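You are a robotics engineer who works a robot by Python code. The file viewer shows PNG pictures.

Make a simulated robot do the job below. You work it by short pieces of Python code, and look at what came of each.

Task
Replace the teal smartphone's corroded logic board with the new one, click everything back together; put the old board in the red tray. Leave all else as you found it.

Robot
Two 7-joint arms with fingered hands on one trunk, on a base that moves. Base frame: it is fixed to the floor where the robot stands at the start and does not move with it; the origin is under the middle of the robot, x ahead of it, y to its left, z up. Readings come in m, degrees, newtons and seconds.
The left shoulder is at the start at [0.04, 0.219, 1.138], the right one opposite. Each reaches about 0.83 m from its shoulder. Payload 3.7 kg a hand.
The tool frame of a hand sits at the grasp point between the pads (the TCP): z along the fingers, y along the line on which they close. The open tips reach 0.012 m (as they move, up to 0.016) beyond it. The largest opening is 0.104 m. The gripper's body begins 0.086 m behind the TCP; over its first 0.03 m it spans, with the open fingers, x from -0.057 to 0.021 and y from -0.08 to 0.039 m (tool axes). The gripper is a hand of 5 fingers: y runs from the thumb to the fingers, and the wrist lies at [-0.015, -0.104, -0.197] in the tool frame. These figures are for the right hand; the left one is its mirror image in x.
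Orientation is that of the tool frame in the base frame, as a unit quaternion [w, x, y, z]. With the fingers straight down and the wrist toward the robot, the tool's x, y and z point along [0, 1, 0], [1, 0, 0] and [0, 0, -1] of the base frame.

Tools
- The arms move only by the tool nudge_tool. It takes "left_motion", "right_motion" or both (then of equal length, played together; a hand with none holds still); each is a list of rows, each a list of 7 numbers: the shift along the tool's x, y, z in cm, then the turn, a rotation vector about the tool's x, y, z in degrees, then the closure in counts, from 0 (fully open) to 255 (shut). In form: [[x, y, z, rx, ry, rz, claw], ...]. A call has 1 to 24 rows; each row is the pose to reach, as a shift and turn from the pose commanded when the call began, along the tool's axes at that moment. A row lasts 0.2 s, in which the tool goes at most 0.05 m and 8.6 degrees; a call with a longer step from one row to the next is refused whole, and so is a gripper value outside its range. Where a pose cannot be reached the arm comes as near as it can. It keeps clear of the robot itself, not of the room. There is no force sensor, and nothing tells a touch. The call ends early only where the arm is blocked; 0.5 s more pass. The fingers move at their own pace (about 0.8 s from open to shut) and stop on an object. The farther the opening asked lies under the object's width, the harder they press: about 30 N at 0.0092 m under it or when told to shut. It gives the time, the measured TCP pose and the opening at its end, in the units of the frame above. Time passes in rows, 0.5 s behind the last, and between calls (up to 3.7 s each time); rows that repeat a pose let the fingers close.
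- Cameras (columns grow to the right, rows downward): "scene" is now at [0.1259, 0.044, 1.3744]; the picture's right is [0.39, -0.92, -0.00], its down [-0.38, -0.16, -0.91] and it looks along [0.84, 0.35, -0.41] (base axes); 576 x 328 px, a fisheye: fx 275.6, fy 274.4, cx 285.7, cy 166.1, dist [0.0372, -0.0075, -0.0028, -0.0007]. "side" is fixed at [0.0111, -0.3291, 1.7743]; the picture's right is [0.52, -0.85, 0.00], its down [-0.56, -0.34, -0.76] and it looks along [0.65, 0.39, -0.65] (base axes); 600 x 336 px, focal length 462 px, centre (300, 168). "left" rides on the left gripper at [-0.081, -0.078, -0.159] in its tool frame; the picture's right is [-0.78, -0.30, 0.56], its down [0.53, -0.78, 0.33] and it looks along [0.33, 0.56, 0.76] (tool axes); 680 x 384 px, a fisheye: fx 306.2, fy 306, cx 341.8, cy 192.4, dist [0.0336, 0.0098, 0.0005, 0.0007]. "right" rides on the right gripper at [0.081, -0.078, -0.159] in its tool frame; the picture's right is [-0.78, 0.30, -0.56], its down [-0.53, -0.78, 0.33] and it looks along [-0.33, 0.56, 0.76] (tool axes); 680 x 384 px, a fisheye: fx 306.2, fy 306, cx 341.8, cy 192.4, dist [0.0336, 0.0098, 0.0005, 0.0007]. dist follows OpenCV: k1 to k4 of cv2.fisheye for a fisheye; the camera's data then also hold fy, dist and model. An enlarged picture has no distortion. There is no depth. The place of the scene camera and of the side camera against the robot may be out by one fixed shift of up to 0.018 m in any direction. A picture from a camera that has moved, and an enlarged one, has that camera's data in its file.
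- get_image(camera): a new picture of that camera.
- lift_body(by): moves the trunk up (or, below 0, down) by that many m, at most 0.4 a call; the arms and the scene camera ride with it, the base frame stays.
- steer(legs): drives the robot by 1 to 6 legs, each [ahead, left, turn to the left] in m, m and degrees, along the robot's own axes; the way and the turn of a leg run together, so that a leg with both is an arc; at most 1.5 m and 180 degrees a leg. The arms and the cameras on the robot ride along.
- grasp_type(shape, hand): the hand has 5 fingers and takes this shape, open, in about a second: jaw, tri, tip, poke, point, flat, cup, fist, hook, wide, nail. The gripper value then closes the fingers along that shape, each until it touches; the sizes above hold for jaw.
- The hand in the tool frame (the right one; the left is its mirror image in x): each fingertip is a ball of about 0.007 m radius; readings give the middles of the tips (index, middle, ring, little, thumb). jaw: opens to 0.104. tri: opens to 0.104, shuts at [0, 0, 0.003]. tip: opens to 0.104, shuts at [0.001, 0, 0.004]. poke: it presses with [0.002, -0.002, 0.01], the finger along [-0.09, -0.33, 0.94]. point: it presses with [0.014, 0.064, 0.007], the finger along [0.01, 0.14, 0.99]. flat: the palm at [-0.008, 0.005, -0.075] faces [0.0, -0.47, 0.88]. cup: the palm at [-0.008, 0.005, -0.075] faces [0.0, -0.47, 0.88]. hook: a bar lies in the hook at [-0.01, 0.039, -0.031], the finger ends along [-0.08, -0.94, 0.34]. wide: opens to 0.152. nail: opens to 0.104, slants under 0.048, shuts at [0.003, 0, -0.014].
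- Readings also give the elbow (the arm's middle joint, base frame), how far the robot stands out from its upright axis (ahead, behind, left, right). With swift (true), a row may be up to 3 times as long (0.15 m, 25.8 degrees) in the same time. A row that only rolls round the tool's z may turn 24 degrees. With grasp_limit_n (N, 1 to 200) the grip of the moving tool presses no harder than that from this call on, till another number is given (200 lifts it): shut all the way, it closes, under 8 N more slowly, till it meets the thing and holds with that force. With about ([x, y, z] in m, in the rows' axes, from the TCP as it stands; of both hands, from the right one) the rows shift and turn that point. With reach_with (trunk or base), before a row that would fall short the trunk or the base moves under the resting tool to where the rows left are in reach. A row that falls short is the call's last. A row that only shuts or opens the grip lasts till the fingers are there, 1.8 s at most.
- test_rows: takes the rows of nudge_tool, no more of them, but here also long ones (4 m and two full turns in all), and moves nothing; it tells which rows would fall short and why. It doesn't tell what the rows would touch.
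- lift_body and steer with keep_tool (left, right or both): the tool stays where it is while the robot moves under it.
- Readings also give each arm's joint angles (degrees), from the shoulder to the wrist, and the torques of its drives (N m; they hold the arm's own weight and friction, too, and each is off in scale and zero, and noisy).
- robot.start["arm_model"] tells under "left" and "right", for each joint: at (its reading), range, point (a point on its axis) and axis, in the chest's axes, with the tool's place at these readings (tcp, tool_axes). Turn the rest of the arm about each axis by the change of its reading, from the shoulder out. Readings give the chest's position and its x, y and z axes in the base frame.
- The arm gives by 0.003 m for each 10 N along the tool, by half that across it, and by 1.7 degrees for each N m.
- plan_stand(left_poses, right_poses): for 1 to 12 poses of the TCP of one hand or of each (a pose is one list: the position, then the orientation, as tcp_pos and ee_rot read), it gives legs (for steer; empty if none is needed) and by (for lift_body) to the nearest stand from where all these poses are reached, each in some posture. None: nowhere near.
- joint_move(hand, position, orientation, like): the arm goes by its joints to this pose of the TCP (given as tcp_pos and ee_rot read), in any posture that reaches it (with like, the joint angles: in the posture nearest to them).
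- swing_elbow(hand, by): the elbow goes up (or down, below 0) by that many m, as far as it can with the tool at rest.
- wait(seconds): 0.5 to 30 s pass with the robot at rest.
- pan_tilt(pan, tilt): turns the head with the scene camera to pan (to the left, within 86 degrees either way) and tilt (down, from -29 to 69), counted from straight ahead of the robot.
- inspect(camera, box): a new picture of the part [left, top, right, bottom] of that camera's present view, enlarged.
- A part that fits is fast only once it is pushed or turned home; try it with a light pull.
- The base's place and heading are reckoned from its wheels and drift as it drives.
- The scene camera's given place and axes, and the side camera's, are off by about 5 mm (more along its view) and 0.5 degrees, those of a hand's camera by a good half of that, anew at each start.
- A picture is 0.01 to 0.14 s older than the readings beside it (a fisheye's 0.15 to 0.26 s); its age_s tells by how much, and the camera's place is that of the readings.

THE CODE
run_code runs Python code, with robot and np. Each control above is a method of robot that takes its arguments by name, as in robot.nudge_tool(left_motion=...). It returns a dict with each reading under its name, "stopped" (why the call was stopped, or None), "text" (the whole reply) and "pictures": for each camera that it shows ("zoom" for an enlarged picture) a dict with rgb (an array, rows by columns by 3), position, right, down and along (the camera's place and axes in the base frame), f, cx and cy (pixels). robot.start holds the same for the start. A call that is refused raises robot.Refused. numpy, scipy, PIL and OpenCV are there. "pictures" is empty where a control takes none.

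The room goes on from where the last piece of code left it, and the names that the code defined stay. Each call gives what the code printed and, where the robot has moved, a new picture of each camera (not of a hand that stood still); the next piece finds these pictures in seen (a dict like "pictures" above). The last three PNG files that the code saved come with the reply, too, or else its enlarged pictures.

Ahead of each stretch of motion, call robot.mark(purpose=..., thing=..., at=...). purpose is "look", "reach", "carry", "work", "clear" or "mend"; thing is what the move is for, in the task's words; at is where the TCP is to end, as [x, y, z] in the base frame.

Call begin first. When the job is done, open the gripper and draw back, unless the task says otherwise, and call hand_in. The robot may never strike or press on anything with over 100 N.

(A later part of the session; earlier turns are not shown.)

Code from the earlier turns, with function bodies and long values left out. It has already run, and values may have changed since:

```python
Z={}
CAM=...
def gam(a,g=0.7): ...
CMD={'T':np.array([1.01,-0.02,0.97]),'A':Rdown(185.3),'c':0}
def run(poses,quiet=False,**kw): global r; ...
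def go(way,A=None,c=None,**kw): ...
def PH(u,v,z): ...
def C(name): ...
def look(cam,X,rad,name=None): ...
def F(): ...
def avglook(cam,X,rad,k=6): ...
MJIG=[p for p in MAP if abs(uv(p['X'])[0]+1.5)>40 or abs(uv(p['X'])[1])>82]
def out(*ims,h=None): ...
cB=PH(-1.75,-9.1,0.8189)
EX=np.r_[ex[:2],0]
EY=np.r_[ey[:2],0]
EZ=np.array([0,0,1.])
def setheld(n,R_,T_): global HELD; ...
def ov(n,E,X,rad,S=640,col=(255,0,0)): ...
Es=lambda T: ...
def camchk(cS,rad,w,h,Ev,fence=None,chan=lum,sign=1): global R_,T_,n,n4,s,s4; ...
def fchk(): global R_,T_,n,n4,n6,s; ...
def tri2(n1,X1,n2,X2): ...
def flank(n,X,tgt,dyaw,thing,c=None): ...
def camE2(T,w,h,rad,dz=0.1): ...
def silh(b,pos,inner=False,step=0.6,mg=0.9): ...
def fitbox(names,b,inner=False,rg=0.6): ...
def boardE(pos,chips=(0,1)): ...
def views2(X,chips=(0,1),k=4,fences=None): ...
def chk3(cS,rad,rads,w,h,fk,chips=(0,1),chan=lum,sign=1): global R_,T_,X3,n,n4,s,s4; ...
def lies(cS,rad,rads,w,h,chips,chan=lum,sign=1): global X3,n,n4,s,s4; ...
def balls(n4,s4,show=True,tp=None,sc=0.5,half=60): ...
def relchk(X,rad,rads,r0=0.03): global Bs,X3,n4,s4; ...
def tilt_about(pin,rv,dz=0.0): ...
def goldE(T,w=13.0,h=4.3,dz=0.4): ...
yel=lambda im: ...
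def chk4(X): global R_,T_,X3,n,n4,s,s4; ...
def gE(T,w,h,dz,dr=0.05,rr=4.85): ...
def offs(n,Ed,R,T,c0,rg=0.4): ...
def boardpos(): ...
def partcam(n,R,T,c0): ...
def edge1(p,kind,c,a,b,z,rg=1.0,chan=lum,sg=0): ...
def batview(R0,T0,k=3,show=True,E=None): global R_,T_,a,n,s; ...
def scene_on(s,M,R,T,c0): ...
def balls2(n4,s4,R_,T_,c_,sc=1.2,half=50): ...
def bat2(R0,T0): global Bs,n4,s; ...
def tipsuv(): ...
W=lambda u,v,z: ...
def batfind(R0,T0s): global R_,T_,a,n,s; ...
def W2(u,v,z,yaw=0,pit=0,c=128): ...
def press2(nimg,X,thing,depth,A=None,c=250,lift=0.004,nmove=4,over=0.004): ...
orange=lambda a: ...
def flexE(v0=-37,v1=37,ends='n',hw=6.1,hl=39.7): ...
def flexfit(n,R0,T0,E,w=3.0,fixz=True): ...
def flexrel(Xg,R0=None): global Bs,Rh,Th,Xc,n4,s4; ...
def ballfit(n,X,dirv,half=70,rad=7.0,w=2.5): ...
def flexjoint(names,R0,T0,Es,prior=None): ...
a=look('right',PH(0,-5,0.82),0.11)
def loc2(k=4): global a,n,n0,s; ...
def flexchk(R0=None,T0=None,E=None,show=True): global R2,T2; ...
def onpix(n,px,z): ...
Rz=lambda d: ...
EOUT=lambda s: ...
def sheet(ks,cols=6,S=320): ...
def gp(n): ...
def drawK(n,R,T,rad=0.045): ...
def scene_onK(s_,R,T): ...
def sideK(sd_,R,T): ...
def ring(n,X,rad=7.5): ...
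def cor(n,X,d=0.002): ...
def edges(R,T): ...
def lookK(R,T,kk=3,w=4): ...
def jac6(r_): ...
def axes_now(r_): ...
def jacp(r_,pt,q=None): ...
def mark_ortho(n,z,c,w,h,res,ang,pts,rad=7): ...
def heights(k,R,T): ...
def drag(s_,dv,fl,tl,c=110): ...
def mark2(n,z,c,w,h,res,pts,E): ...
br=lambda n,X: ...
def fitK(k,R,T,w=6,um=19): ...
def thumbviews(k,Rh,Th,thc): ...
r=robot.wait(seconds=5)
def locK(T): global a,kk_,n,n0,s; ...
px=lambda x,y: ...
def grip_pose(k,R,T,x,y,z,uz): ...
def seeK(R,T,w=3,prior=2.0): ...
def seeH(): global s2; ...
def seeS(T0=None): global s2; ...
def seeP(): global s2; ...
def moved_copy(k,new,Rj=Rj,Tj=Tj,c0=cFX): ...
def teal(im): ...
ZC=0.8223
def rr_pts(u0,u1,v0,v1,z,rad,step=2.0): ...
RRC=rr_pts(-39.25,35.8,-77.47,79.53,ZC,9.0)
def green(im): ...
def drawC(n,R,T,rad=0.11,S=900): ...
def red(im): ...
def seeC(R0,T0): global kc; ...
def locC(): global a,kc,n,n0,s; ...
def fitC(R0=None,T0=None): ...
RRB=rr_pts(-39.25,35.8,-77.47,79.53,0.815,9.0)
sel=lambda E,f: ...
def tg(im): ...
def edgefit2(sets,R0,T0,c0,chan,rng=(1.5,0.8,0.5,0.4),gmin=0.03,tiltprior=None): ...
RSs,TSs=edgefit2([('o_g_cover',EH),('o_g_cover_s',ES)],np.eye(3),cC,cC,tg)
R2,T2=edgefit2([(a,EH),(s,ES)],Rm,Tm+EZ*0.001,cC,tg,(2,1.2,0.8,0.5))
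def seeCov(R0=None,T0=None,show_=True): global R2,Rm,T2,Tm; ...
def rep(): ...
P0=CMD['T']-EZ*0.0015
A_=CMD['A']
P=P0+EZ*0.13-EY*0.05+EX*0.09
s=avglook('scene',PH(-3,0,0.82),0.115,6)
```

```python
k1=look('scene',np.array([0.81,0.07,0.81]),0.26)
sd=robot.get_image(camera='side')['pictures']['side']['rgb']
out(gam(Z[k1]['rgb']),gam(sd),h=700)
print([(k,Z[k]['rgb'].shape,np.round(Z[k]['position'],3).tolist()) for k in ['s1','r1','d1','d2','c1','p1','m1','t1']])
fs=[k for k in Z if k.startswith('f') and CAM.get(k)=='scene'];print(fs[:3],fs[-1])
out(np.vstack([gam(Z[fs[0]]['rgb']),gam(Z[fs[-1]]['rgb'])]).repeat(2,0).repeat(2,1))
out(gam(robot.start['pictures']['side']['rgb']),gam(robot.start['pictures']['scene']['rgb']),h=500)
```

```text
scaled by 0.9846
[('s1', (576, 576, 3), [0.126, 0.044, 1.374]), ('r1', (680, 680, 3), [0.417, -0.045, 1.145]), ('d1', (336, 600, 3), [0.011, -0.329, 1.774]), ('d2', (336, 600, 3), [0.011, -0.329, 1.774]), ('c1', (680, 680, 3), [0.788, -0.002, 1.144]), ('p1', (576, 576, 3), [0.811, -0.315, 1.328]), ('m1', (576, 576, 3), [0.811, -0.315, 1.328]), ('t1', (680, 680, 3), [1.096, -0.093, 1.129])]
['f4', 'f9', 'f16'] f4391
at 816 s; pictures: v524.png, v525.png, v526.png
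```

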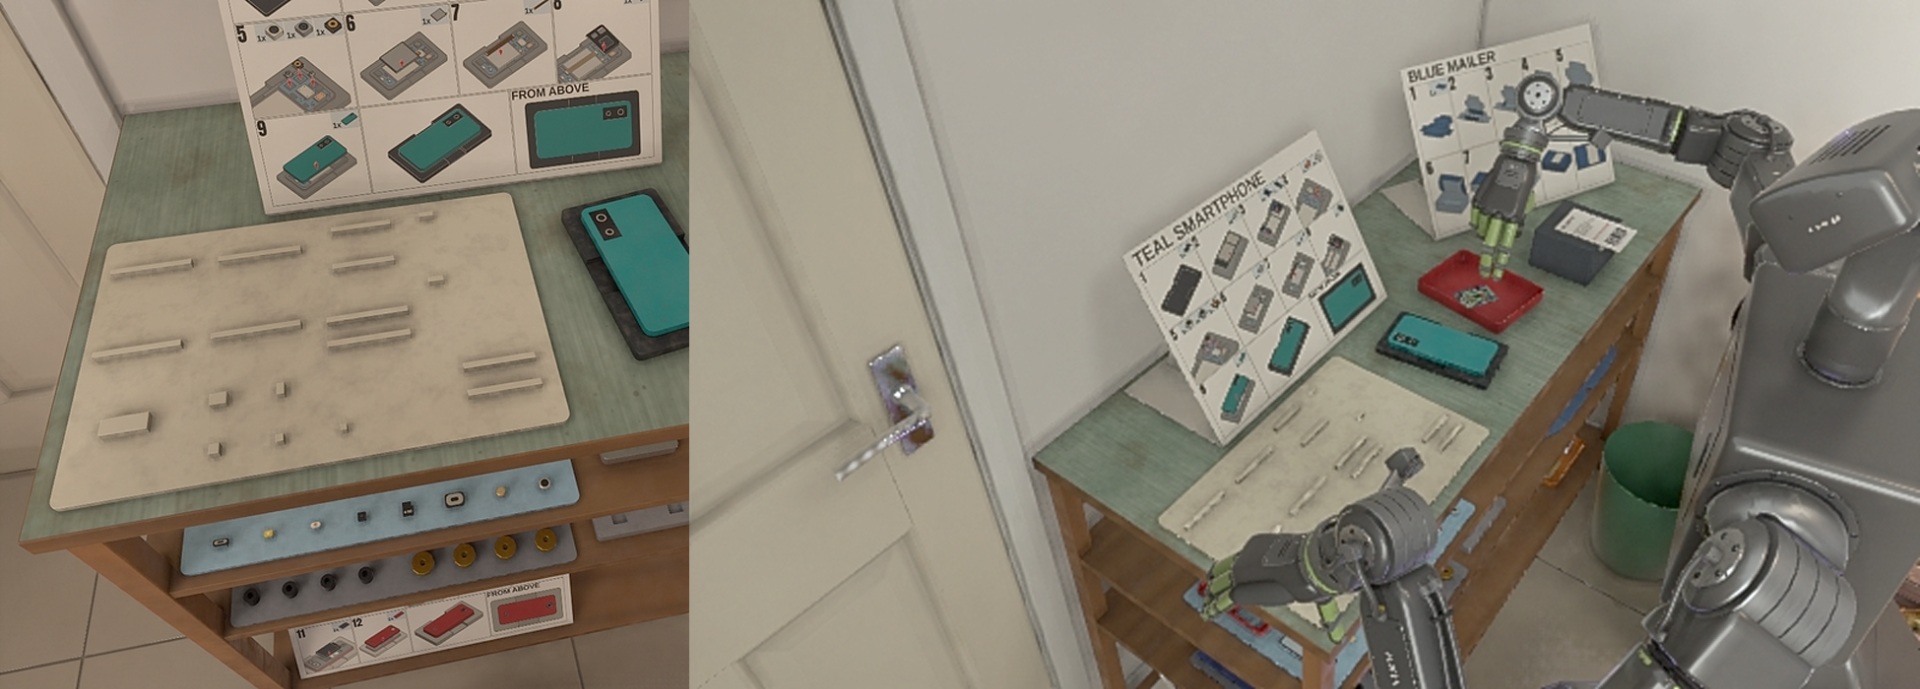

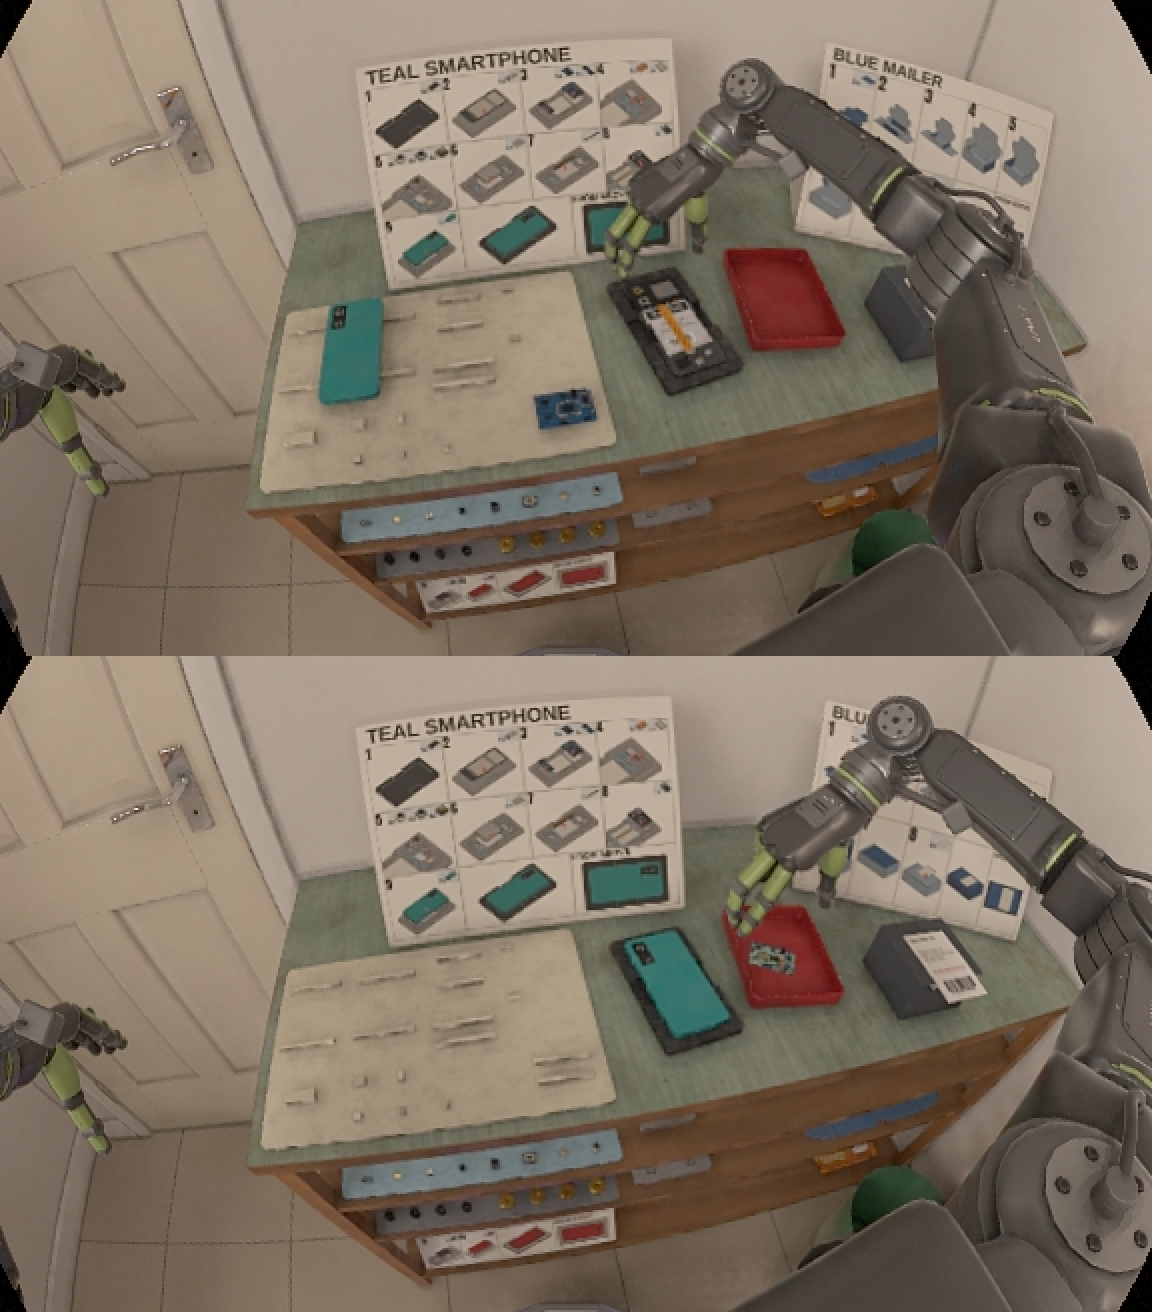

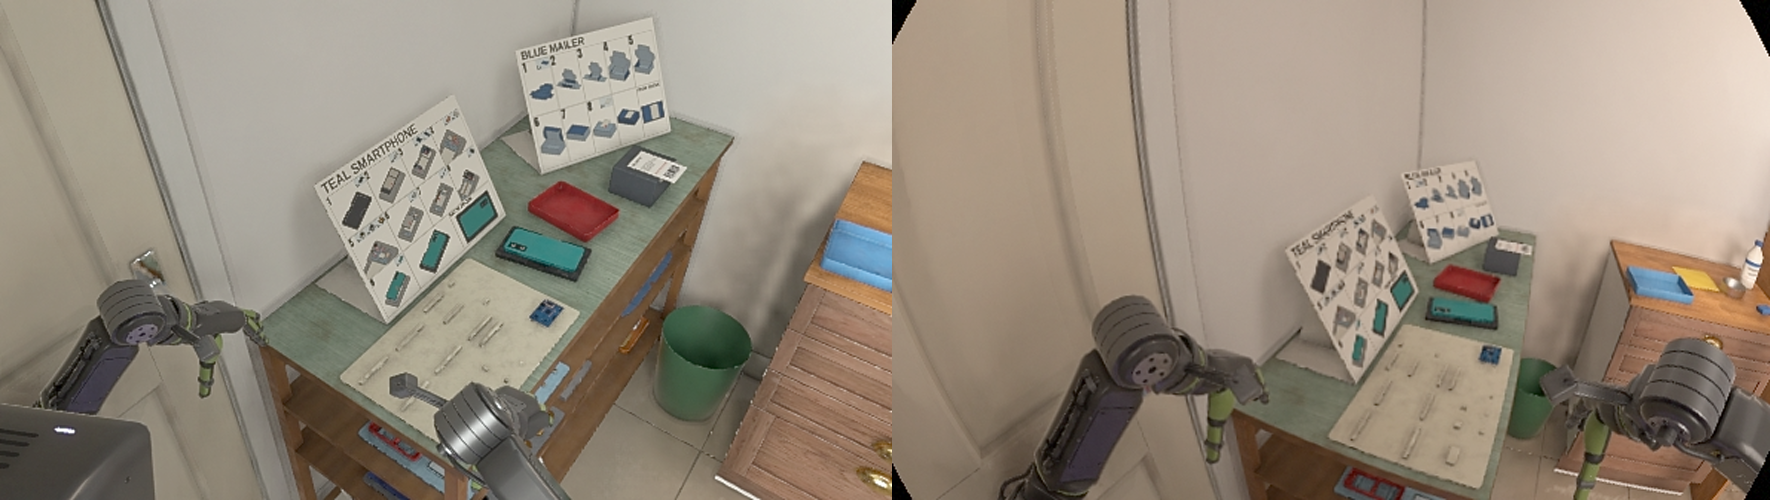

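Request:
hand_in()

```text
Handed in.
```

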